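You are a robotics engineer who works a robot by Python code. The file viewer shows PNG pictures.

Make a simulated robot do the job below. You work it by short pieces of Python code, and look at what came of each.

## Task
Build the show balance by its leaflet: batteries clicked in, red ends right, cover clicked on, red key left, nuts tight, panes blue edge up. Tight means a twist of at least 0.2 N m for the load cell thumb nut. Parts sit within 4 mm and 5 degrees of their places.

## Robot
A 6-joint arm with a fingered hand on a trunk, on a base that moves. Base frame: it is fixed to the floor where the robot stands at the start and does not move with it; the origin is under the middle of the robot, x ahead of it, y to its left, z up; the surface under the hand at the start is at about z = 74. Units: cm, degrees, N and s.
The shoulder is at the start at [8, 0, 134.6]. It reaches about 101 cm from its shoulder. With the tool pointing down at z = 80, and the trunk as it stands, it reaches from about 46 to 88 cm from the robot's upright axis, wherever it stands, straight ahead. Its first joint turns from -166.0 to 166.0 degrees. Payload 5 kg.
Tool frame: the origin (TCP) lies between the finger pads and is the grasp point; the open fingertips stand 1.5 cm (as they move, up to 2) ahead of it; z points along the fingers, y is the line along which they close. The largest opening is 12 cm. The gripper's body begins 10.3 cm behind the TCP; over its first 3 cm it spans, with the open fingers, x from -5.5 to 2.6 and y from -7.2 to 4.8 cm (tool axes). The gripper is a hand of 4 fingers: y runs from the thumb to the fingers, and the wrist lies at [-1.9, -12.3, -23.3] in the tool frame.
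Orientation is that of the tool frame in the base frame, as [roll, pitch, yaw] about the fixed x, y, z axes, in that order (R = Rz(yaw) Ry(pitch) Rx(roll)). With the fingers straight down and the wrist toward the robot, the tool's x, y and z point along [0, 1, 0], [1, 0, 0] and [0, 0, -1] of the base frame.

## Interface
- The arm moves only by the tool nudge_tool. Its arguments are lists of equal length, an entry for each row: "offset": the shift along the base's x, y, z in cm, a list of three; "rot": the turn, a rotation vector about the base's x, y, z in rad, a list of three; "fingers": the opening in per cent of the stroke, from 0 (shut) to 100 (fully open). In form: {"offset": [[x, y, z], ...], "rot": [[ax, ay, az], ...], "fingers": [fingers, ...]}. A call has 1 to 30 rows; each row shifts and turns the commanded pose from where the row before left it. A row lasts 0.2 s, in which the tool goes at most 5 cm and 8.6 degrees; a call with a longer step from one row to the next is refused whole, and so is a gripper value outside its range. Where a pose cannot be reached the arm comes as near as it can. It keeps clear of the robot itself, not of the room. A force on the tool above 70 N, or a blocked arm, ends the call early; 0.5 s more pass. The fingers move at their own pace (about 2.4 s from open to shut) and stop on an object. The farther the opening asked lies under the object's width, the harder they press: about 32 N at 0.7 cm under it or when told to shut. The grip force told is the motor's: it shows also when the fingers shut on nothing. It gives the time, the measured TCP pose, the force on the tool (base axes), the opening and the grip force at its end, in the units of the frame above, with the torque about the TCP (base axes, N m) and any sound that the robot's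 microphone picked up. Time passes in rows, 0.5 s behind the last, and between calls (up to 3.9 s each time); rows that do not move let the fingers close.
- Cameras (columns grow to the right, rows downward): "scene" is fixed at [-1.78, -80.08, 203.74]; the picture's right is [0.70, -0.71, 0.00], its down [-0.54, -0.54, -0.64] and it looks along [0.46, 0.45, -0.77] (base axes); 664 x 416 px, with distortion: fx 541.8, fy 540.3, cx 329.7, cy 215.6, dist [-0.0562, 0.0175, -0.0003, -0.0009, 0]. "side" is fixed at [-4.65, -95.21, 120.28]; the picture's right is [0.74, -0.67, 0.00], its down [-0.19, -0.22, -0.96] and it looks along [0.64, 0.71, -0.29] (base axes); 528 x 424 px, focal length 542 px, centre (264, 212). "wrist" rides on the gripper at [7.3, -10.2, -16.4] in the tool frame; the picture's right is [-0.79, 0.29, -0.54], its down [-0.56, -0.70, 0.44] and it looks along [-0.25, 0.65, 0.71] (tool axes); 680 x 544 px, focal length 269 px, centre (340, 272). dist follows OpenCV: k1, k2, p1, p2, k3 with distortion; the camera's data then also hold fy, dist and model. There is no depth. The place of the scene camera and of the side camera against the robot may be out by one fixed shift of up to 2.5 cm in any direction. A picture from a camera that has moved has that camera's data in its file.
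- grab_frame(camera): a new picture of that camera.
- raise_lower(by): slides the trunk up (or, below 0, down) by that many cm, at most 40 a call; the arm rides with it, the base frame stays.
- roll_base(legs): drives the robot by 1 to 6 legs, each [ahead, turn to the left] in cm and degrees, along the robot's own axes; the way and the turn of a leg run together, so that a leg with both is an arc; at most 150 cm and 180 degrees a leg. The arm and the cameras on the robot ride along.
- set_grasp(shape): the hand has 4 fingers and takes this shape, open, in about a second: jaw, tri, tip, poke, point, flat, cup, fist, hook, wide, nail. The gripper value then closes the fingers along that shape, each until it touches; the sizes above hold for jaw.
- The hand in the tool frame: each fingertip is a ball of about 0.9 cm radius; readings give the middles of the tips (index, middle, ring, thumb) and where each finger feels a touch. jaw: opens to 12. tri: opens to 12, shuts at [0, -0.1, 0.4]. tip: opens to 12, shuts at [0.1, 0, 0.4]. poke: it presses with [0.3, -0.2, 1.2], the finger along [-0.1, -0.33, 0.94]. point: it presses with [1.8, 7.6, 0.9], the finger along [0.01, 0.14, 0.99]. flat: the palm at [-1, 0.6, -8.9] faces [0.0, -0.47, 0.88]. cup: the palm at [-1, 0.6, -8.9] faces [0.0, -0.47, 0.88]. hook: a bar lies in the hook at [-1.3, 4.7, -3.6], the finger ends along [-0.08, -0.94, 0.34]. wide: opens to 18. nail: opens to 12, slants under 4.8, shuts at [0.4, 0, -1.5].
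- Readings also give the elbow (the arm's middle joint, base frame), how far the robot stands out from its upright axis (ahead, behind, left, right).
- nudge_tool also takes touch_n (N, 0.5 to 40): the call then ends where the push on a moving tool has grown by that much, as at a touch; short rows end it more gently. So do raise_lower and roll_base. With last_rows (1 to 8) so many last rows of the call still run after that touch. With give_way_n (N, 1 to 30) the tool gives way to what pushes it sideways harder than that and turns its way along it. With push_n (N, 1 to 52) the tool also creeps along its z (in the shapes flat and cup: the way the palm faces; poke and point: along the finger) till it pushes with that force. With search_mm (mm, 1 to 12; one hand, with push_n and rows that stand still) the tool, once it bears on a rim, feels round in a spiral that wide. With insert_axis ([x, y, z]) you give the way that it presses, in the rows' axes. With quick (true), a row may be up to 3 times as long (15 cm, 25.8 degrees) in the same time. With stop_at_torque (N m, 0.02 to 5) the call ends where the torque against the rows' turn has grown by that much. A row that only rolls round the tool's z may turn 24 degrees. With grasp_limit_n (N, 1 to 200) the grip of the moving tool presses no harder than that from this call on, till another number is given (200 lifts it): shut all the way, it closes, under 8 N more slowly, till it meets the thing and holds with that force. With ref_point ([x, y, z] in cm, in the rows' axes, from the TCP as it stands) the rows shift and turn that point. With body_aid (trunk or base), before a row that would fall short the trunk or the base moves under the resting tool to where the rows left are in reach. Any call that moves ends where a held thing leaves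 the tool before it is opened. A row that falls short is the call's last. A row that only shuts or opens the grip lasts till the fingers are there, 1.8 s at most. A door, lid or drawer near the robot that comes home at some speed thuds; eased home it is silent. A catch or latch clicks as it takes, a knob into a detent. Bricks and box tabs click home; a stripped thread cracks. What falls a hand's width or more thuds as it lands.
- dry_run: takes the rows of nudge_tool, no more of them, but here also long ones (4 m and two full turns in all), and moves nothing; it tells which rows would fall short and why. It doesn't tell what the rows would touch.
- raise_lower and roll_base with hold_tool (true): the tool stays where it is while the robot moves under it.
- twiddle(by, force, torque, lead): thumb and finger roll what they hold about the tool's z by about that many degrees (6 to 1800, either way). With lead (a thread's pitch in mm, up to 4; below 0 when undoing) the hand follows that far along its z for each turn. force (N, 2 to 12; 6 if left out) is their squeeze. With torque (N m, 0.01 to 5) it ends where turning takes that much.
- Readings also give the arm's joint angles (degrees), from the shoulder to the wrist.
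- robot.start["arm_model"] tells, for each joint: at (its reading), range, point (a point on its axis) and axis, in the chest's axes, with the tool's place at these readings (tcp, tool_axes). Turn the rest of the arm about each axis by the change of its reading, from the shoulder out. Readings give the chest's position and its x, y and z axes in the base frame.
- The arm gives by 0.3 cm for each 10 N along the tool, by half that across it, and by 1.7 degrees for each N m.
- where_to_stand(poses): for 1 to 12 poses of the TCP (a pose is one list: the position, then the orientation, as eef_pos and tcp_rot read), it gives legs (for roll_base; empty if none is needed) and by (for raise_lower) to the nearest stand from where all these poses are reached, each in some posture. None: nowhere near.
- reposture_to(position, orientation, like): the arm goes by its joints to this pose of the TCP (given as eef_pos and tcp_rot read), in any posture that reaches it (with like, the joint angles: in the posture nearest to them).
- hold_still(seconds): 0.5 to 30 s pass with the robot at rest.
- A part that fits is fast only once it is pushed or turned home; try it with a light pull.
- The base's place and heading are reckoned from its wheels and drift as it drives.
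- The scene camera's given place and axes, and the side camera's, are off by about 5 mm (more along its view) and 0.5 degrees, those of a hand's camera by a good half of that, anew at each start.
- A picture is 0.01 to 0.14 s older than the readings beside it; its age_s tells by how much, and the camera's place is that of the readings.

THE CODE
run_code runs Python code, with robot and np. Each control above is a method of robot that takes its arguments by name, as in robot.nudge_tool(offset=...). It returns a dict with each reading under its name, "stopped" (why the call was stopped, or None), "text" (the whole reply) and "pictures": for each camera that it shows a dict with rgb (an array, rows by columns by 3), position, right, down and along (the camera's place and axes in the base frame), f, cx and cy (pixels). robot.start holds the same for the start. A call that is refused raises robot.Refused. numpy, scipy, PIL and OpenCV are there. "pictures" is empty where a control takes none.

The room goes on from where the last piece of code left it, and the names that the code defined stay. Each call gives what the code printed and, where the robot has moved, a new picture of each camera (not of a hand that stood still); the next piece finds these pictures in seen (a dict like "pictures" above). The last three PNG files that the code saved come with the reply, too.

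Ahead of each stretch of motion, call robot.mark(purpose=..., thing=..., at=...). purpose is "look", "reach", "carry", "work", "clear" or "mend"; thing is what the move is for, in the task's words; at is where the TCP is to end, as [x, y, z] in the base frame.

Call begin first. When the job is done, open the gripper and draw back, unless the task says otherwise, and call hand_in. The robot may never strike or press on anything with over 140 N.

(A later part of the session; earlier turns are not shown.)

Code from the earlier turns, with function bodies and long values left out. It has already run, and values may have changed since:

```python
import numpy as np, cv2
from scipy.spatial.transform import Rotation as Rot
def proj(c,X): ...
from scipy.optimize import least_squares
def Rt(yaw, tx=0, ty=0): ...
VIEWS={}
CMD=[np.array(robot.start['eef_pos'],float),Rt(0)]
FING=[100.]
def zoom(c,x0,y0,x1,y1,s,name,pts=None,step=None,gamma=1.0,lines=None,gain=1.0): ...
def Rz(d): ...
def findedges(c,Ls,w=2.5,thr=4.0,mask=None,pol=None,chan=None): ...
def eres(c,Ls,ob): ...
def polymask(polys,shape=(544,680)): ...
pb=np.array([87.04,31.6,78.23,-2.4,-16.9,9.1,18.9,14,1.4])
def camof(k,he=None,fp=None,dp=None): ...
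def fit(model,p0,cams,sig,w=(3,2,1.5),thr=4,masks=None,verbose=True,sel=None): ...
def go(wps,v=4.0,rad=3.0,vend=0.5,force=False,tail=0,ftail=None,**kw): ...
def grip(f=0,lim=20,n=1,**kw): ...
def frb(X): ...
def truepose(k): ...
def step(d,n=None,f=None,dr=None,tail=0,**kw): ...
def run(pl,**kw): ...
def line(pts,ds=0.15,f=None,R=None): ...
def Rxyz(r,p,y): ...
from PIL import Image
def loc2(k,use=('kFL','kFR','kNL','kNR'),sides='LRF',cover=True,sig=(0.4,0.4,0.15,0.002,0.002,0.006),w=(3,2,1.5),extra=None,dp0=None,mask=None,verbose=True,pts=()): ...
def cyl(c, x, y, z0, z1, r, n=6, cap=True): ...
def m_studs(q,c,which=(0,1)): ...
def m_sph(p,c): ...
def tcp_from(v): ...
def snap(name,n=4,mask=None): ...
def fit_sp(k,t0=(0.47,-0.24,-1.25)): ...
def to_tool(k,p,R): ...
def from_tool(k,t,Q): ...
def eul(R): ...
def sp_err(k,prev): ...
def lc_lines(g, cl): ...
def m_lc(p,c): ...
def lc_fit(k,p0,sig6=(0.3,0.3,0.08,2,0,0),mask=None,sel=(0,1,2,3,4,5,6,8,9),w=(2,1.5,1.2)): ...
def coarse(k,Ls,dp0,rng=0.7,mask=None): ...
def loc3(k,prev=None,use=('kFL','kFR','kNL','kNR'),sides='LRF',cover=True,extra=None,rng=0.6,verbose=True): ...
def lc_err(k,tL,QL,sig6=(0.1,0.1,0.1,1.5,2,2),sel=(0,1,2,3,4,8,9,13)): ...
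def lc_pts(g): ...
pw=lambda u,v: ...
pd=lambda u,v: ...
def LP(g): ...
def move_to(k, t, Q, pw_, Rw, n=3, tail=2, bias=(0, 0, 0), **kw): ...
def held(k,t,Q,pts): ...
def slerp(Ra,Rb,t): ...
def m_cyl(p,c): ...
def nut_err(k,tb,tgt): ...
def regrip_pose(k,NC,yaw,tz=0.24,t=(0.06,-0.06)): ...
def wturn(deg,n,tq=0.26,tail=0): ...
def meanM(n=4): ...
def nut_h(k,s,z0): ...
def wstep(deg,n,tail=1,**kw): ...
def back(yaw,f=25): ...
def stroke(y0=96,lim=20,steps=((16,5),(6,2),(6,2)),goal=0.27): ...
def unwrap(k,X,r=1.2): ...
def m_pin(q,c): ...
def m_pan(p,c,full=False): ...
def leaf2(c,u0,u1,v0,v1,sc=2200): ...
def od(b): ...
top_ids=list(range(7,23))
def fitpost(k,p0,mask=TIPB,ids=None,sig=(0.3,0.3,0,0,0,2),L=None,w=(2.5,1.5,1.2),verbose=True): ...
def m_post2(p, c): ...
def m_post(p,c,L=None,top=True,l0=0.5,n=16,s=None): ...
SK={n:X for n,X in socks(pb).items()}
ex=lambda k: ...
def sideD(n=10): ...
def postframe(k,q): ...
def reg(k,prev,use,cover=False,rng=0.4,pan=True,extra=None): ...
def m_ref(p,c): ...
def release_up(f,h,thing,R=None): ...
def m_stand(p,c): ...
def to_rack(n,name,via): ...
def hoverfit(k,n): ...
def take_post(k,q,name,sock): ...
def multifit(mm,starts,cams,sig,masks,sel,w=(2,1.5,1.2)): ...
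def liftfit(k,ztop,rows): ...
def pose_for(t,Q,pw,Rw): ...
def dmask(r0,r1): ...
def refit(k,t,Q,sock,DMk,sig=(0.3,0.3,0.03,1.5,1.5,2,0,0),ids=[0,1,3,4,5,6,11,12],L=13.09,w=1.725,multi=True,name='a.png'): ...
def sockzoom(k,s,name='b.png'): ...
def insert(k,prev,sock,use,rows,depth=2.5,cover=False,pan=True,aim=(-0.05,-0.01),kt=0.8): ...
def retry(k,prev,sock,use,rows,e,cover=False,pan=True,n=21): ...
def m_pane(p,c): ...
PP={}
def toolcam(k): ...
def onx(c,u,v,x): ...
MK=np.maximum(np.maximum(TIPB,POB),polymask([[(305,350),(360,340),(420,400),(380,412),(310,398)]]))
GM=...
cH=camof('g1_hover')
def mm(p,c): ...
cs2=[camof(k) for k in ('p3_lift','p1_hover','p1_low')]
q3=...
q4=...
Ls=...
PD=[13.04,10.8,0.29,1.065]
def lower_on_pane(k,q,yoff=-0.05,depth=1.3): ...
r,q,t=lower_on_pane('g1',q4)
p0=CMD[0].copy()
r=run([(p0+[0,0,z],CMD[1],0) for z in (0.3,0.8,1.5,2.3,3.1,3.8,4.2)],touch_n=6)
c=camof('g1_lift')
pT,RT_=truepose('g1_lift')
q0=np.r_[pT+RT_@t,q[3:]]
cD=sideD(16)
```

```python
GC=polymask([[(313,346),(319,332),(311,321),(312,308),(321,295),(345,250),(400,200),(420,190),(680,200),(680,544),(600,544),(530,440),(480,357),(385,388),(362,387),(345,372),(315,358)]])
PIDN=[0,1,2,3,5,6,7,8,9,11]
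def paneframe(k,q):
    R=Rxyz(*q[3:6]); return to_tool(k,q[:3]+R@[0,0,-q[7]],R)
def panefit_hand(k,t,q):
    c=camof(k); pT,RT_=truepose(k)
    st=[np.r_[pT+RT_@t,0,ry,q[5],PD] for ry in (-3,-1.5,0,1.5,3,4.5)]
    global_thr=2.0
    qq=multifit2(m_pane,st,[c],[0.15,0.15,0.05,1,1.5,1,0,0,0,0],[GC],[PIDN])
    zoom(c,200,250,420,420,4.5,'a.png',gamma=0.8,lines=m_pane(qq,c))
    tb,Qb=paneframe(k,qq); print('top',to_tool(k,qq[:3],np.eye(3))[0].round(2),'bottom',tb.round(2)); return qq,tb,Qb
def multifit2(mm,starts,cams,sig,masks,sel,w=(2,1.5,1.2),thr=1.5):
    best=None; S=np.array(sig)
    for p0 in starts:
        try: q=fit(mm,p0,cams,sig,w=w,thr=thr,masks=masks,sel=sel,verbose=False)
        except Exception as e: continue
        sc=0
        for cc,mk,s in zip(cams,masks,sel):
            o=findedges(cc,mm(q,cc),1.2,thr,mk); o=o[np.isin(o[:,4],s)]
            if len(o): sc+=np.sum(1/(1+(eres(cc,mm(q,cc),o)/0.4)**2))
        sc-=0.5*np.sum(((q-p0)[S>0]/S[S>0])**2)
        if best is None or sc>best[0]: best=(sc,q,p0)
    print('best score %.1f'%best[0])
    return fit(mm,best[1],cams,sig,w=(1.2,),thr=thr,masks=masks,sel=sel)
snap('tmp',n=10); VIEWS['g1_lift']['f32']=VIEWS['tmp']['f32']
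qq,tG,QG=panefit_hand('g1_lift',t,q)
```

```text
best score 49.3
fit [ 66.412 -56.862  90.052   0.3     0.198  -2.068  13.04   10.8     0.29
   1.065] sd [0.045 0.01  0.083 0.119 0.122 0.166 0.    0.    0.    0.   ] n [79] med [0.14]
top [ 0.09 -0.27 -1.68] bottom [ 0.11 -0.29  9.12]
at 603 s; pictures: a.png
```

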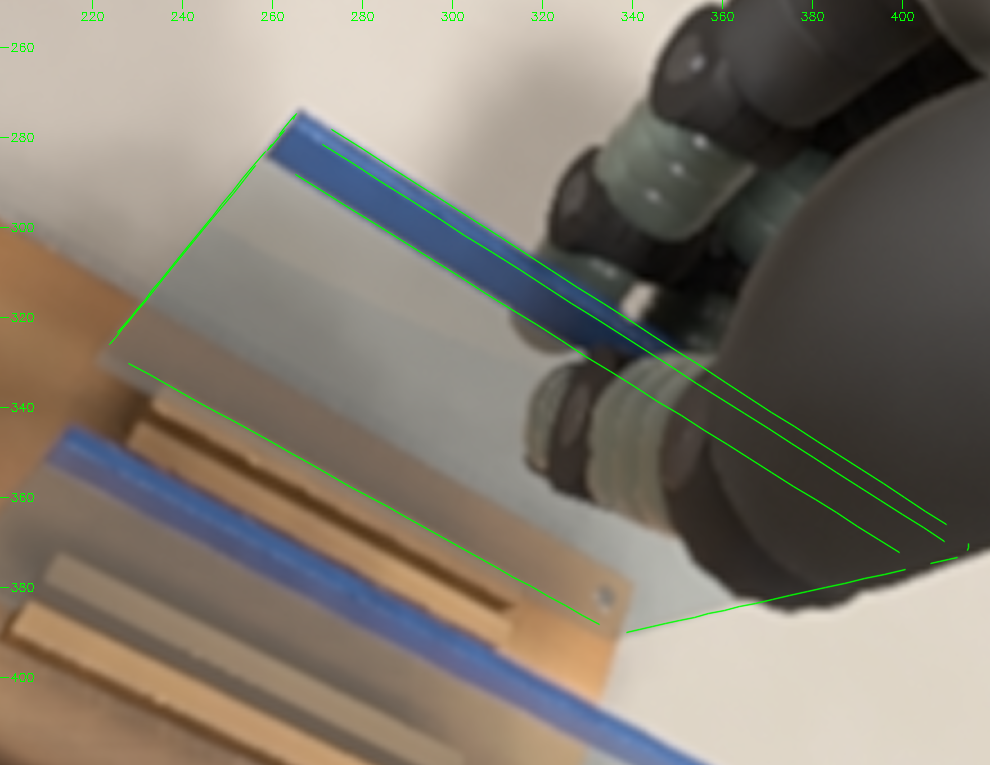

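```python
R0=Rt(0)
def handcam(k):
    c=toolcam(k); c['position']=R0@c['position']
    for a in('right','down','along'): c[a]=R0@c[a]
    return c
def fitq(model,p0,cams,sig,prior,w=(2,1.5,1.2),thr=1.5,masks=None,sel=None,pts=None):
    p=np.array(p0,float); S=np.array(sig,float); free=S>0
    for ww in w:
        obs=[findedges(c,model(p,c),ww,thr,masks[i]) for i,c in enumerate(cams)]
        obs=[o[np.isin(o[:,4],sel[i])] for i,o in enumerate(obs)]
        def f(x):
            q=p.copy(); q[free]=x; out=[]
            for c,o in zip(cams,obs):
                if len(o): e=eres(c,model(q,c),o)/0.35; out.append(np.sign(e)*np.sqrt(np.log1p(e*e))*0.7)
            return np.concatenate(out+[prior(q)])
        s=least_squares(f,p[free],x_scale=S[free]); p[free]=s.x
    sc=0
    for i,c in enumerate(cams):
        o=findedges(c,model(p,c),1.2,thr,masks[i]); o=o[np.isin(o[:,4],sel[i])]
        if len(o): sc+=np.sum(1/(1+(eres(c,model(p,c),o)/0.4)**2))
    sd=np.zeros(len(p)); sd[free]=np.sqrt(np.diag(np.linalg.pinv(s.jac.T@s.jac)))
    return p,sc-np.sum(prior(p)**2),sd
def pane_hand(k,ztop,ygrip=-0.02,ids=PIDN,mask=None,rys=(-3,-1.5,0,1.5,3,4.5),p0=None,name='a.png',zs=0.06):
    c=handcam(k); mask=GC if mask is None else mask
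    def prior(q):
        g=q[0]-np.radians(q[4])*(q[2]+0.37)
        return np.array([(g-ygrip)/0.06,(q[2]-ztop)/zs,q[1]/0.5,q[3]/3,q[5]/3])
    best=None
    for ry in rys:
        s0=np.r_[ygrip+np.radians(ry)*(ztop+0.37),0.08,ztop,0,ry,0,PD] if p0 is None else np.r_[p0[:4],p0[4]+ry,p0[5:]]
        res=fitq(m_pane,s0,[c],[0.1,0.1,0.1,1,1,1,0,0,0,0],prior,w=(2.5,1.5,1.2),masks=[mask],sel=[ids])
        if best is None or res[1]>best[1]: best=res
    q,sc,sd=best; R=Rxyz(*q[3:6]); tb=R0.T@(q[:3]+R@[0,0,-q[7]]); Q=R0.T@R
    print('pane in hand',q[:6].round(2),'sd',sd[:6].round(2),'score %.0f'%sc,'bottom in tool',tb.round(2))
    if name: zoom(c,200,255,400,415,5,name,gamma=0.8,lines=m_pane(q,c))
    return q,tb,Q
qh,tG,QG=pane_hand('g1_lift',1.37,ids=[0,1,2,3,6,7,9,11])
zoom(camof('g1_lift'),205,305,355,405,7,'b.png',gamma=1.3,gain=1.2)
```

```text
pane in hand [-0.    0.07  1.34  0.56  2.83  1.09] sd [0.04 0.01 0.05 0.19 0.62 0.43] score 46 bottom in tool [ 0.16 -0.54  9.45]
at 603 s; pictures: a.png, b.png
```

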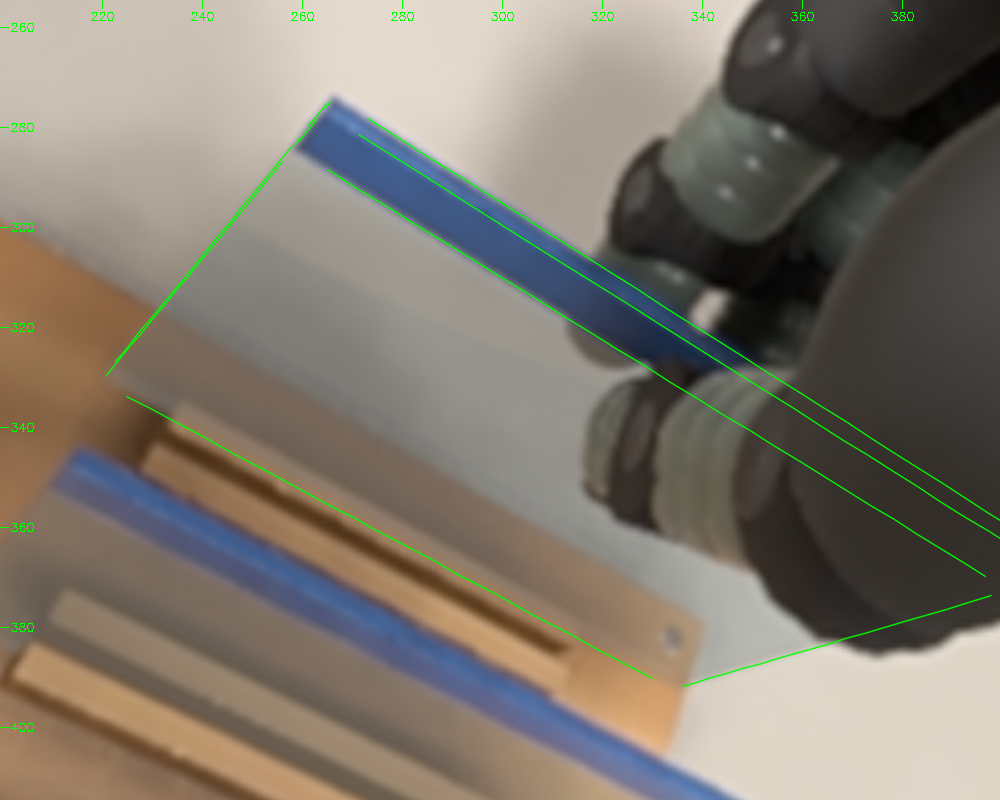

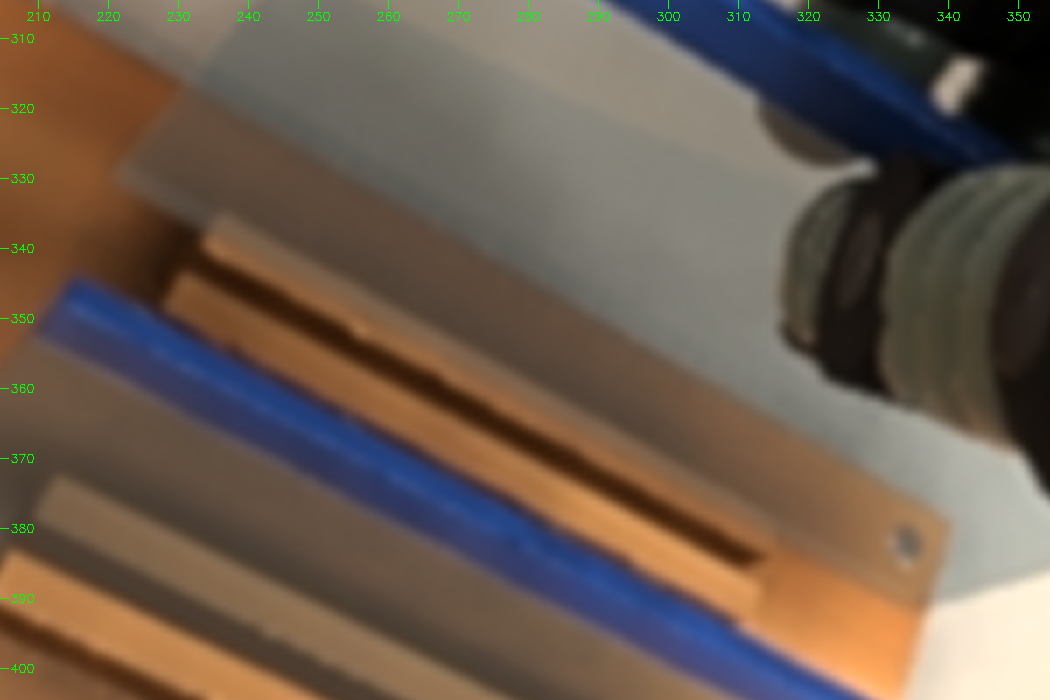

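```python
def chroma(c):
    f=c['f32'].astype(np.float32); g=100*np.log((f[...,2]+8)/(f[...,0]+8)); d=dict(c); d['f32']=np.repeat((128+g)[...,None],3,2); return d
def pane_hand(k,ztop,ygrip=-0.02,ids=([0,2,3,6,7,9,11],[6,7,8]),mask=None,rys=(-3,-1.5,0,1.5,3,4.5),p0=None,name='a.png',zs=0.06):
    c=handcam(k); cc=chroma(c); mask=GC if mask is None else mask
    def prior(q):
        g=q[0]-np.radians(q[4])*(q[2]+0.37)
        return np.array([(g-ygrip)/0.06,(q[2]-ztop)/zs,q[1]/0.5,q[3]/3,q[5]/3])
    best=None
    for ry in rys:
        s0=np.r_[ygrip+np.radians(ry)*(ztop+0.37),0.08,ztop,0,ry,0,PD] if p0 is None else np.r_[p0[:4],p0[4]+ry,p0[5:]]
        res=fitq(m_pane,s0,[c,cc],[0.1,0.1,0.1,1,1,1,0,0,0,0],prior,w=(2.5,1.5,1.2),masks=[mask,mask],sel=list(ids))
        if best is None or res[1]>best[1]: best=res
    q,sc,sd=best; R=Rxyz(*q[3:6]); tb=R0.T@(q[:3]+R@[0,0,-q[7]]); Q=R0.T@R
    print('pane in hand',q[:6].round(2),'sd',sd[:6].round(2),'score %.0f'%sc,'bottom in tool',tb.round(2))
    if name:
        g=cc['f32']; lo,hi=np.percentile(g[300:400,215:345],[3,85]); cv_=dict(cc,f32=(g-lo)/(hi-lo)*220)
        Image.fromarray(np.vstack([zoom(c,205,265,385,405,4.5,None,gamma=0.8,lines=m_pane(q,c)),zoom(cv_,205,305,385,405,4.5,None,lines=m_pane(q,c))])).save(name)
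    return q,tb,Q
qh,tG,QG=pane_hand('g1_lift',1.37)
```

```text
pane in hand [-0.02  0.06  1.35  0.5   2.11  0.91] sd [0.03 0.01 0.05 0.11 0.12 0.15] score 74 bottom in tool [ 0.15 -0.42  9.45]
at 603 s; pictures: a.png
```

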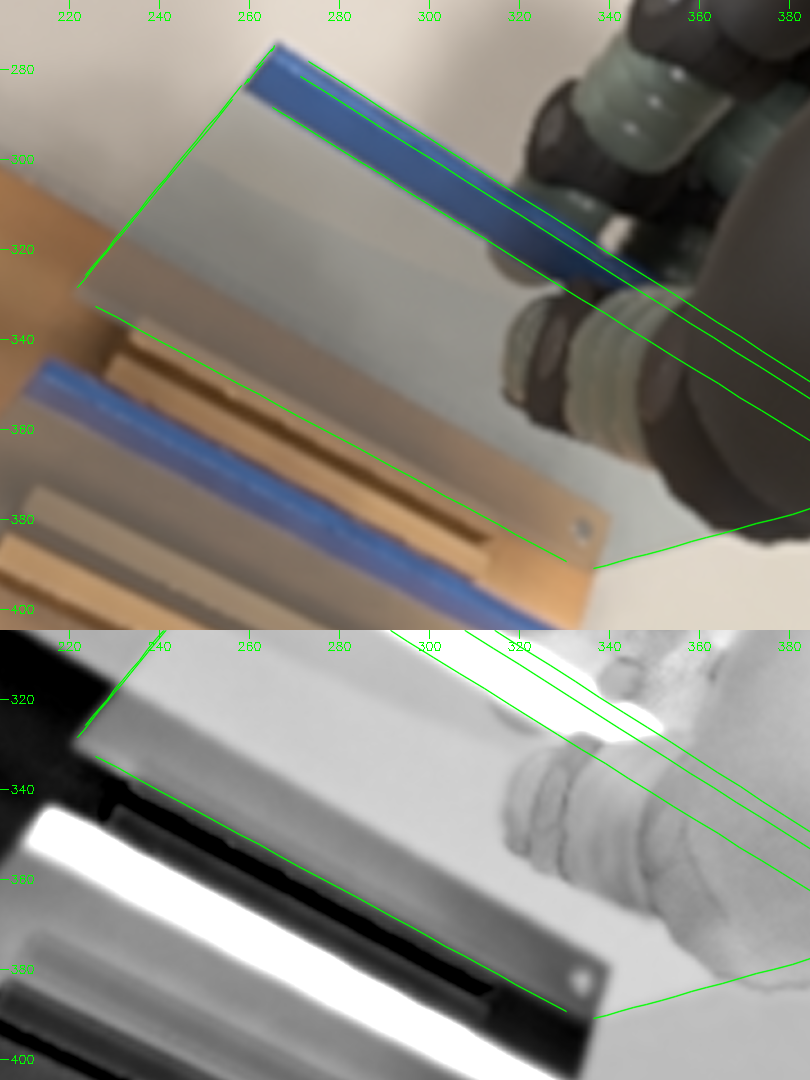

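```python
ZT=10.9
def slot(name):
    return {'F':([7,0],0),'N':([-7,0],0),'L':([0,7],90),'R':([0,-7],90)}[name]
def slotpose(name,h,tilt=0):
    xy,a=slot(name); return frb([xy[0],xy[1],ZT+h]),Rxyz(tilt,0,pb[3]+a)
pn,Rn=pose_for(tG,QG,*slotpose('F',1.1,-2.0)); print(pn,eul(Rn@R0.T))
r=go([(np.array([67,-36,91.0]),slerp(CMD[1],Rn,0.15),0),(np.array([72,14,101.5]),slerp(CMD[1],Rn,0.7),0),(np.array([pn[0]-4,pn[1]-1.0,101.3]),Rn,0),(pn,Rn,0)],v=4.0,rad=7,tail=3)
print(r['fingertips'])
snap('g1_over',n=10,mask=GC); c=camof('g1_over')
qh,tG,QG=pane_hand('g1_over',1.35)
zoom(c,100,230,420,544,3.2,'b.png',gamma=0.8)
```

```text
[94.19328674 31.53361022 99.51722459] [-2.46947479 -2.14929716 -3.70528709]
rows 32 min margin -36.5 at 21; every row is in reach
t 609.9 pos [93.98, 31.52, 99.42] yaw -3.5 z [ 0.034 -0.044 -0.998] F [0.3, 0.0, -0.8] M [0.03, 0.01, 0.02] w 0.0 g 11.9 stop None
   >> touch: [[1.21, 0.15, 0.41], [-1.06, 0.09, 0.36], -, [0.13, -0.23, 0.43]]
   >> joints allow a turn about the tool's z of: [50.0, -100.0]
   cmd [94.19 31.53 99.52] err [-0.21 -0.01 -0.1 ]
t 610.5 pos [94.0, 31.55, 99.4] yaw -3.5 z [ 0.034 -0.044 -0.998] F [-0.1, -0.1, 0.7] M [-0.02, -0.03, 0.0] w 0.0 g 11.7 stop None
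   >> mean force: [-0.11, 0.25, -0.67]
   >> touch: [[1.21, 0.11, 0.4], [-1.02, 0.11, 0.37], -, [0.04, -0.26, 0.47]]
   >> joints allow a turn about the tool's z of: [50.0, -100.0]
   cmd [94.19 31.53 99.52] err [-0.19  0.02 -0.12]
[[1.23, 0.68, 0.51], [-1.0, 0.82, 0.41], [-3.37, -0.49, -7.78], [0.08, -0.91, 0.32]]
pane in hand [0.04 0.09 1.34 0.27 2.94 0.52] sd [0.03 0.01 0.05 0.14 0.12 0.15] score 69 bottom in tool [ 0.13 -0.51  9.45]
at 610 s; pictures: scene, wrist, side, a.png, b.png
```

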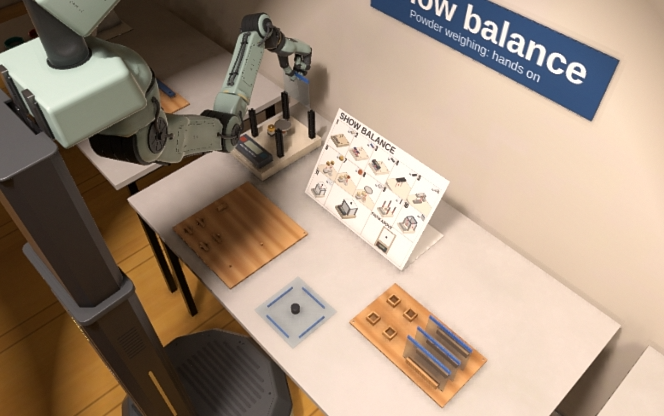

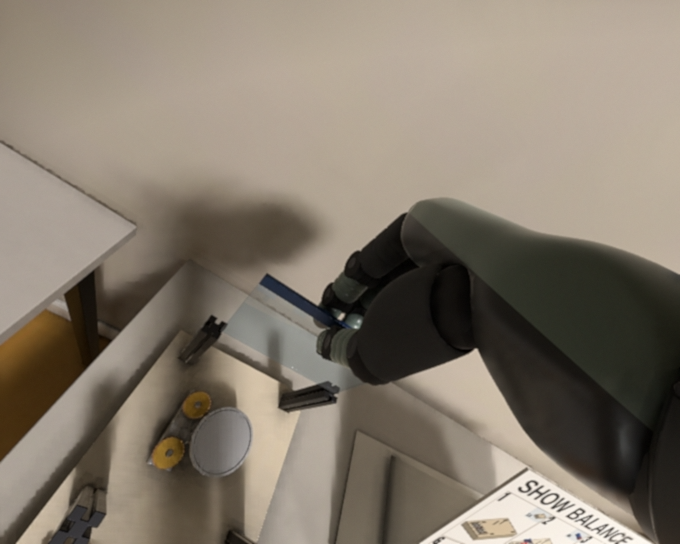

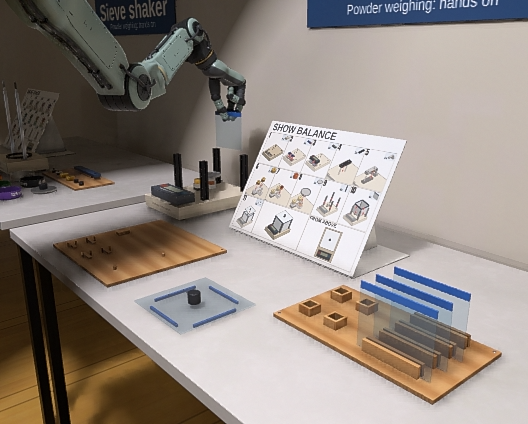

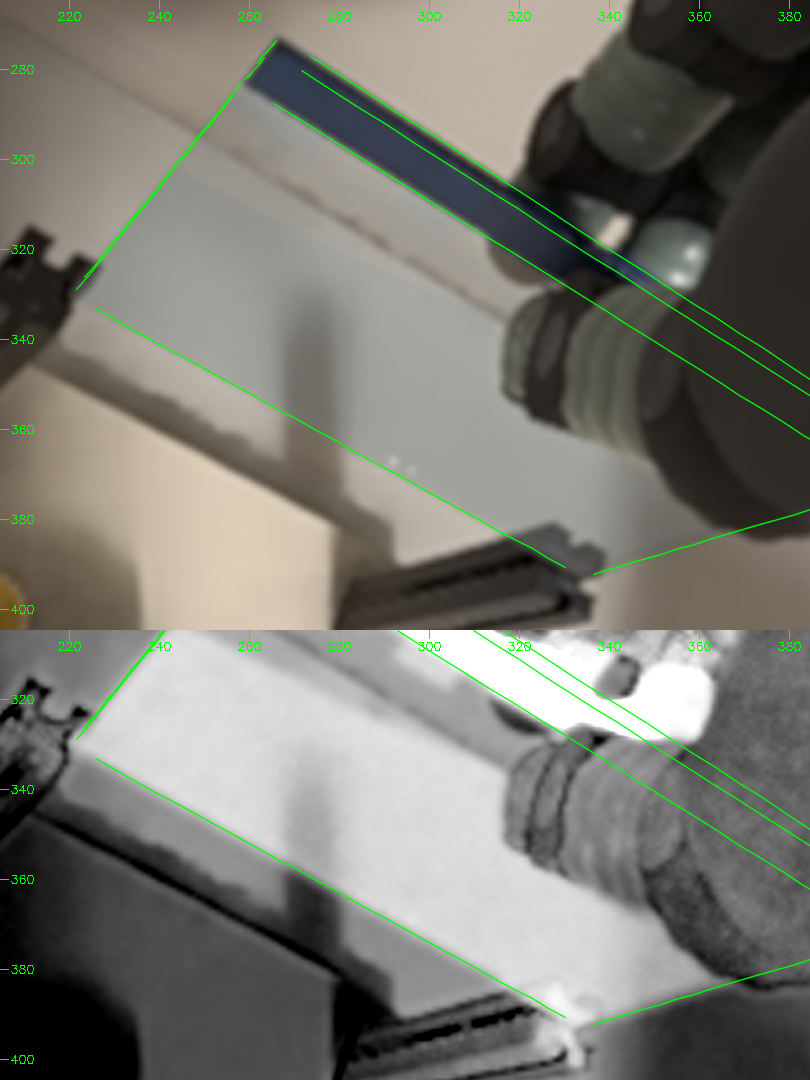

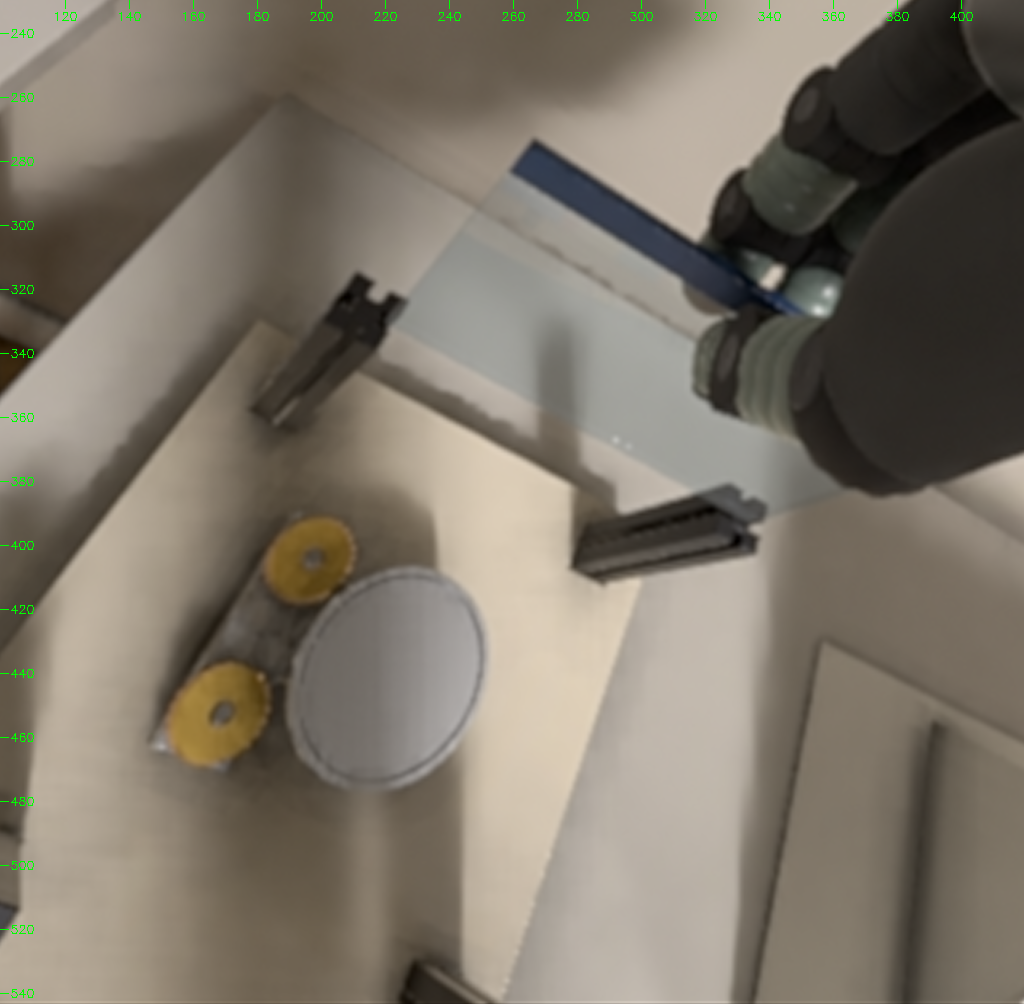

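```python
ENDS={'F':('kFL','kFR'),'N':('kNL','kNR'),'L':('kNL','kFL'),'R':('kNR','kFR')}   # (+y end, -y end) of the pane frame
PO={n:np.array([0.,0.,0.]) for n in SK}     # top offset x,y (base axes), yaw
def postpar(n,o,dz=0):
    T=SK[n]+Rz(pb[3])@np.array([o[0],o[1],ZT+dz]); v=Rz(-(pb[3]+o[2]))@(T-(SK[n]-[0,0,2.1]))/13.0
    return np.r_[T,np.degrees(-v[1]),np.degrees(v[0]),pb[3]+o[2],1.72,0.42,0.5]
def slotfit(k,name,qh,rows=None,dmaskp=None,psel=None,gsel=([0,2,3,6,7,9,11],[6,7,8]),dsel=([0,2,3,5,6,7,8],[6,7,8]),zs=0.05,show=True,pmask=None,ygrip=-0.02,side=True,dpost=(0,1),Lp=8.0):
    c=camof(k); cD=sideD(30); pT,RT_=truepose(k); A,B=ENDS[name]; zt=qh[2]
    def panew(p):
        R=RT_@R0.T; return np.r_[pT+R@p[:3],eul(R@Rxyz(*p[3:6])),PD]
    cams=[c,chroma(c),dict(c)]+([cD,chroma(cD),dict(cD)] if side else [])
    for i,cc in enumerate(cams): cc['role']=i
    def model(p,cc):
        ro=cc['role']; sh=(p[13]*cD['right']+p[14]*cD['down']) if ro>=3 else np.zeros(3)
        if ro%3<2: Ls=m_pane(panew(p),cc)
        else: Ls=m_post(postpar(A,p[6:9],p[12]),cc,L=Lp,l0=0.25)+m_post(postpar(B,p[9:12],p[12]),cc,L=Lp,l0=0.25)
        return [l+sh for l in Ls]
    def prior(p):
        g=p[0]-np.radians(p[4])*(p[2]+0.37)
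        return np.r_[(g-ygrip)/0.08,(p[2]-zt)/zs,p[1]/0.5,p[3]/3,p[5]/3,p[6:8]/0.2,p[8]/1.5,p[9:11]/0.2,p[11]/1.5,p[12]/0.1,p[13]/0.06,p[14]/0.1]
    ps=psel or [0,1,3,4,5,6]+top_ids; ps=ps+[i+23 for i in ps]
    dtop=[]
    for j,n in enumerate((A,B)):
        if j in dpost:
            L_=m_post(postpar(n,PO[n]),cD); v=np.array([proj(cD,L_[i])[:,1].mean() for i in top_ids]); dtop+=[0+23*j,1+23*j]+[top_ids[i]+23*j for i in np.argsort(v)[:2]]
    dm=np.zeros((424,528),np.uint8) if dmaskp is None else dmaskp
    masks=[GC if pmask is None else np.maximum(GC,pmask)]*2+[GC,dm,dm,dm]
    p0=np.r_[qh[:6],PO[A],PO[B],0,0,0]
    p,sc,sd=fitq(model,p0,cams,[0.1]*3+[1]*3+[0.1,0.1,1]*2+[0.1]*3,prior,w=(2.5,1.5,1.2,1.2),thr=2.0,masks=masks,sel=[gsel[0],gsel[1],ps,dsel[0],dsel[1],dtop][:len(cams)])
    qw=panew(p); Rw=Rxyz(*qw[3:6]); _,Rs=slotpose(name,0); out=[]
    for e,n,o in ((1,A,p[6:9]),(-1,B,p[9:12])):
        pp_=postpar(n,o,p[12]); C=qw[:3]+Rw@[0,e*PD[0]/2,-PD[1]]; d=Rs.T@(C-pp_[:3]); d[1]+=e*0.48; out.append(d)
        print(n,'corner: across %.3f  along %.3f  height %.2f'%tuple(d),'| post top off',o.round(2))
    print('pane in hand',p[:6].round(2),'dz %.2f side'%p[12],p[13:].round(2),'sd pitch %.2f'%sd[4],'tilt/pitch/yaw to slot',eul(Rs.T@Rw).round(2))
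    if show:
        Lw=model(p,cams[0])+model(p,cams[2]); ims=[]
        for n in (A,B):
            u=proj(c,postpar(n,PO[n])[:3])[0]; ims.append(np.vstack([zoom(c,u[0]-20,u[1]-20,u[0]+20,u[1]+20,11,None,gamma=0.55,lines=L_)[:429,:429] for L_ in (Lw,None)]))
        u=proj(cD,qw[:3])[0]; Ld=[l for i,l in enumerate(model(p,dict(cD,role=3))) if i in dsel[0]]+[l for i,l in enumerate(model(p,dict(cD,role=5))) if i in dtop]
        ims.append(zoom(cD,u[0]-30,u[1]-10,u[0]+30,u[1]+70,11,None,gamma=0.9,lines=Ld)[:858])
        Image.fromarray(np.hstack(ims)).save('a.png')
    R=Rxyz(*p[3:6]); tb=R0.T@(p[:3]+R@[0,0,-PD[1]])
    return dict(p=p,qh=np.r_[p[:6],PD],d=np.array(out),t=tb,Q=R0.T@R,A=p[6:9],B=p[9:12],dz=p[12],k=k,name=name)
GB=np.maximum(GC,polymask([[(218,330),(265,272),(360,330),(400,380),(335,395)]]))
VIEWS['g1_over']['mask']=GB
c=reg('g1_over','p1_over',(),cover=False,rng=0.5)
S=slotfit('g1_over','F',qh)
```

```text
loc g1_over [ 0.428 -0.286  0.003] [-0.27 -0.09 -0.3 ] sd [0.032 0.037 0.038] n 113 med 0.14
kFL corner: across -0.179  along -0.091  height 0.81 | post top off [ 0.07 -0.01 -0.47]
kFR corner: across -0.359  along -0.016  height 1.34 | post top off [ 0.07 -0.07 -0.39]
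pane in hand [0.04 0.09 1.32 0.32 2.88 0.39] dz 0.03 side [-0.05  0.1 ] sd pitch 0.11 tilt/pitch/yaw to slot [-2.34  0.68 -0.82]
at 610 s; pictures: a.png
```

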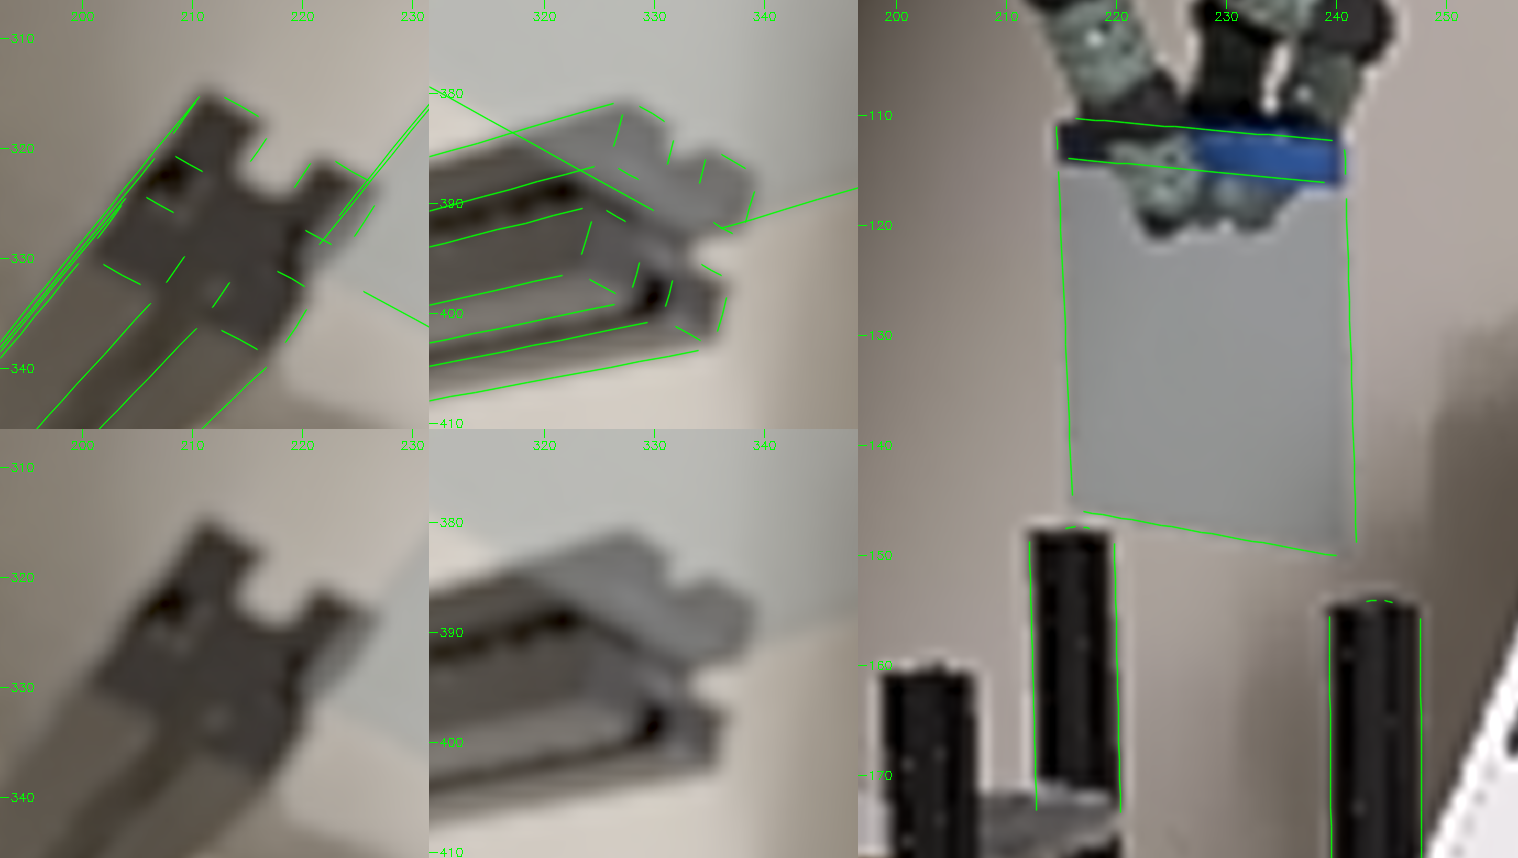

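```python
def corr(S,dz=0,tilt=None,pitch=True,aim=(0,0),along=True,yaw=True):
    # rigid correction that puts both bottom corners over their grooves; returns TCP shift and turn (deg, world)
    k=S['k']; pT,RT_=truepose(k); pB,RB=from_tool(k,S['t'],S['Q']); _,Rs=slotpose(S['name'],0); d=S['d']; e=eul(Rs.T@RB)
    ac=d[:,0]-np.array(aim); dy=np.degrees((ac[0]-ac[1])/13.04) if yaw else 0
    w=Rs@np.array([0 if tilt is None else tilt-e[0],-e[1] if pitch else 0,dy])
    sh=Rs@np.array([-ac.mean(),-d[:,1].mean() if along else 0,dz])
    Rd=Rot.from_rotvec(np.radians(w)).as_matrix(); dp=pB+sh+Rd@(pT-pB)-pT
    print('shift',dp.round(3),'turn',w.round(2)); return dp,w
def look(k,prev,name,S0,**kw):
    snap(k,n=10,mask=GB); reg(k,prev,(),cover=kw.pop('cover',False),rng=0.3,pan=kw.pop('pan',True))
    A,B=ENDS[name]; PO[A]=S0['A'].copy(); PO[B]=S0['B'].copy()
    qh,_,_=pane_hand(k,S0['qh'][2],p0=S0['qh'],rys=(-1.2,-0.6,0,0.6,1.2),name=None,mask=kw.get('pmask2',GC)); kw.pop('pmask2',None); qh[2]=S0['qh'][2]
    return slotfit(k,name,qh,**kw)
dp,w=corr(S,dz=0.18-S['d'][0,2])
r=run(step(dp,n=3,dr=w,tail=1))
S=look('g1_near','g1_over','F',S)
```

```text
shift [ 0.155  0.047 -0.625] turn [-0.03 -0.68  0.79]
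t 611.3 pos [94.2, 31.63, 98.93] yaw -2.6 z [ 0.047 -0.044 -0.998] F [-0.7, -0.1, 0.4] M [0.02, 0.0, 0.0] w 0.0 g 12.1 stop None
   >> touch: [[1.25, 0.04, 0.39], [-1.1, 0.12, 0.41], -, [0.1, -0.21, 0.38]]
   >> joints allow a turn about the tool's z of: [50.0, -90.0]
   cmd [94.35 31.58 98.89] err [-0.15  0.05  0.04]
loc g1_near [ 0.475 -0.232 -0.119] [-0.19 -0.1  -0.31] sd [0.032 0.042 0.039] n 113 med 0.18
pane in hand [0.05 0.09 1.33 0.29 2.99 0.53] sd [0.03 0.01 0.05 0.14 0.11 0.15] score 70 bottom in tool [ 0.14 -0.51  9.46]
kFL corner: across 0.013  along -0.066  height 0.21 | post top off [ 0.08  0.02 -0.53]
kFR corner: across 0.036  along 0.014  height 0.78 | post top off [ 0.09 -0.05 -0.  ]
pane in hand [0.05 0.1  1.3  0.25 2.94 0.37] dz 0.05 side [-0.04  0.1 ] sd pitch 0.11 tilt/pitch/yaw to slot [-2.54  0.19  0.15]
at 611 s; pictures: scene, wrist, side, a.png
```

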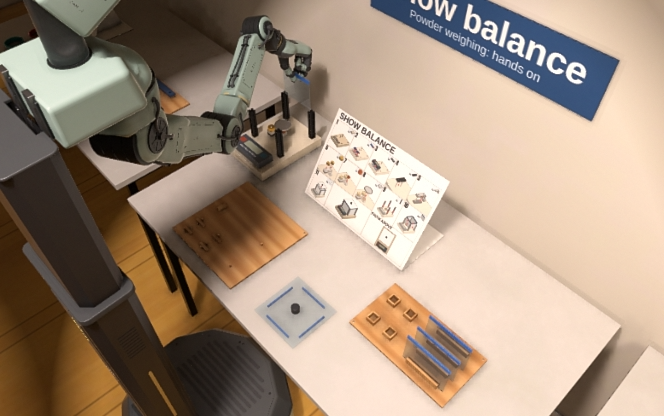

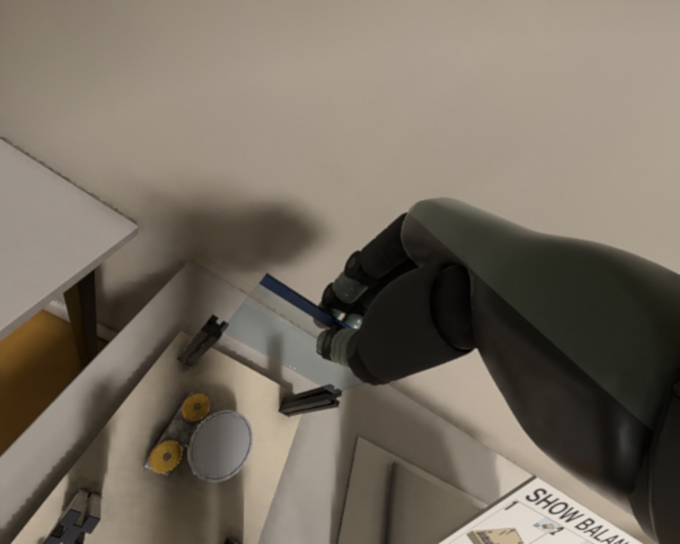

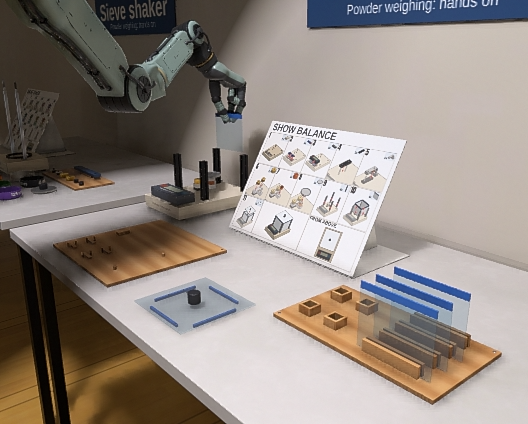

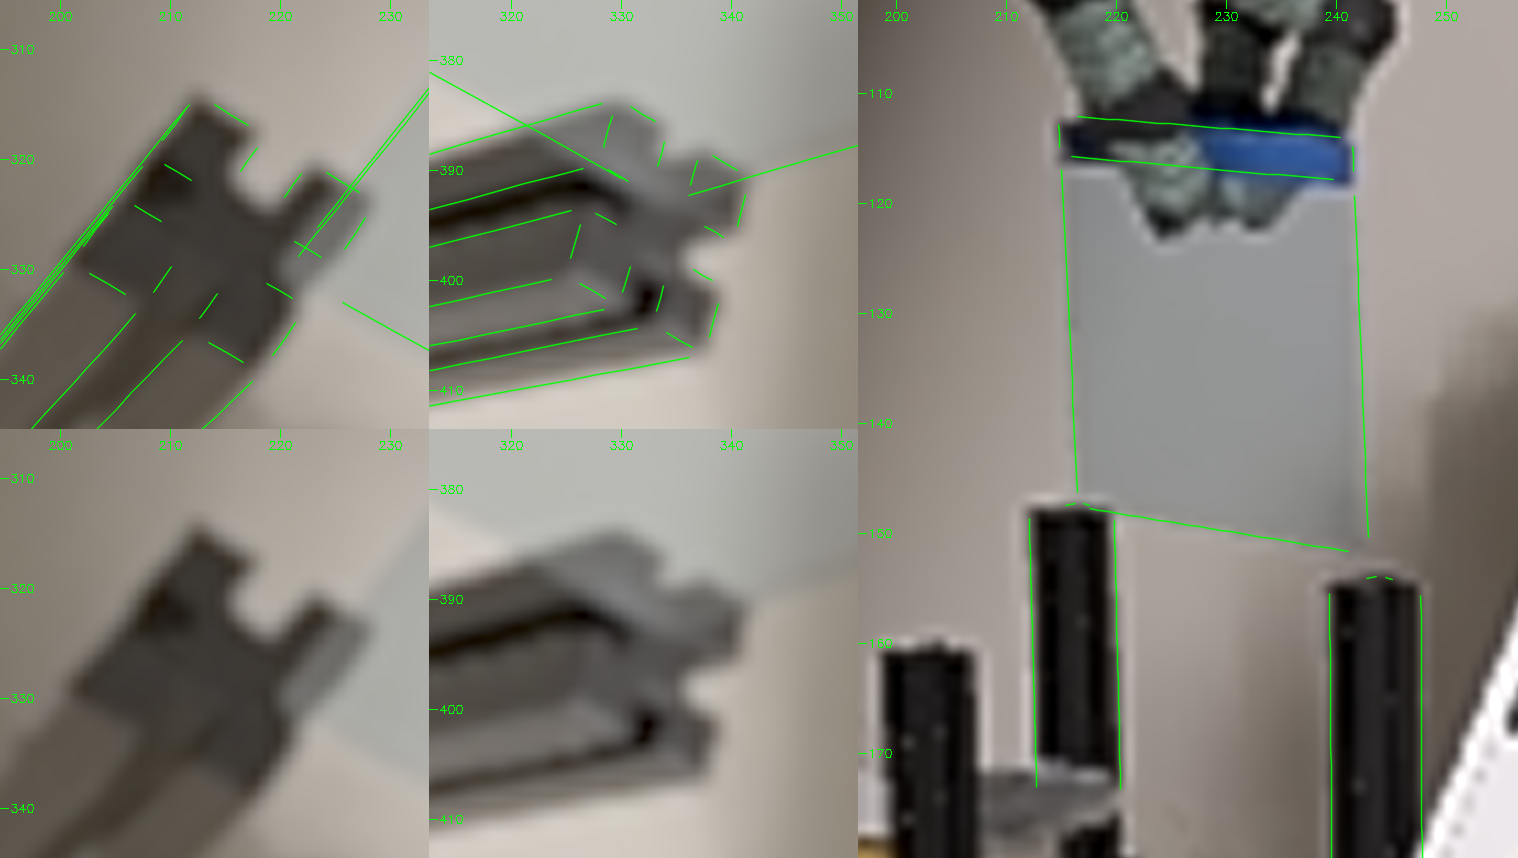

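```python
r=run(line([[0,0,-1.3]],ds=0.1),touch_n=2.0)
S=look('g1_in','g1_near','F',S)
```

```text
t 614.1 pos [94.27, 31.52, 97.57] yaw -2.6 z [ 0.047 -0.044 -0.998] F [0.5, 0.0, -0.6] M [-0.04, 0.0, -0.04] w 0.0 g 12.0 stop None
   >> touch: [[1.14, 0.19, 0.42], [-1.12, 0.09, 0.37], -, [0.13, -0.22, 0.42]]
   >> joints allow a turn about the tool's z of: [50.0, -90.0]
   cmd [94.35 31.58 97.59] err [-0.08 -0.06 -0.02]
loc g1_in [ 0.342 -0.268  0.044] [-0.26 -0.01 -0.38] sd [0.038 0.045 0.036] n 110 med 0.17
pane in hand [0.04 0.08 1.33 0.68 3.09 0.41] sd [0.03 0.01 0.05 0.12 0.12 0.16] score 66 bottom in tool [ 0.21 -0.55  9.46]
kFL corner: across 0.042  along -0.033  height -1.06 | post top off [ 0.05  0.03 -0.57]
kFR corner: across 0.022  along 0.046  height -0.56 | post top off [ 0.08 -0.04 -0.07]
pane in hand [0.04 0.09 1.31 0.6  3.07 0.24] dz 0.06 side [-0.02  0.08] sd pitch 0.11 tilt/pitch/yaw to slot [-2.22  0.24  0.02]
at 614 s; pictures: scene, wrist, side, a.png
```

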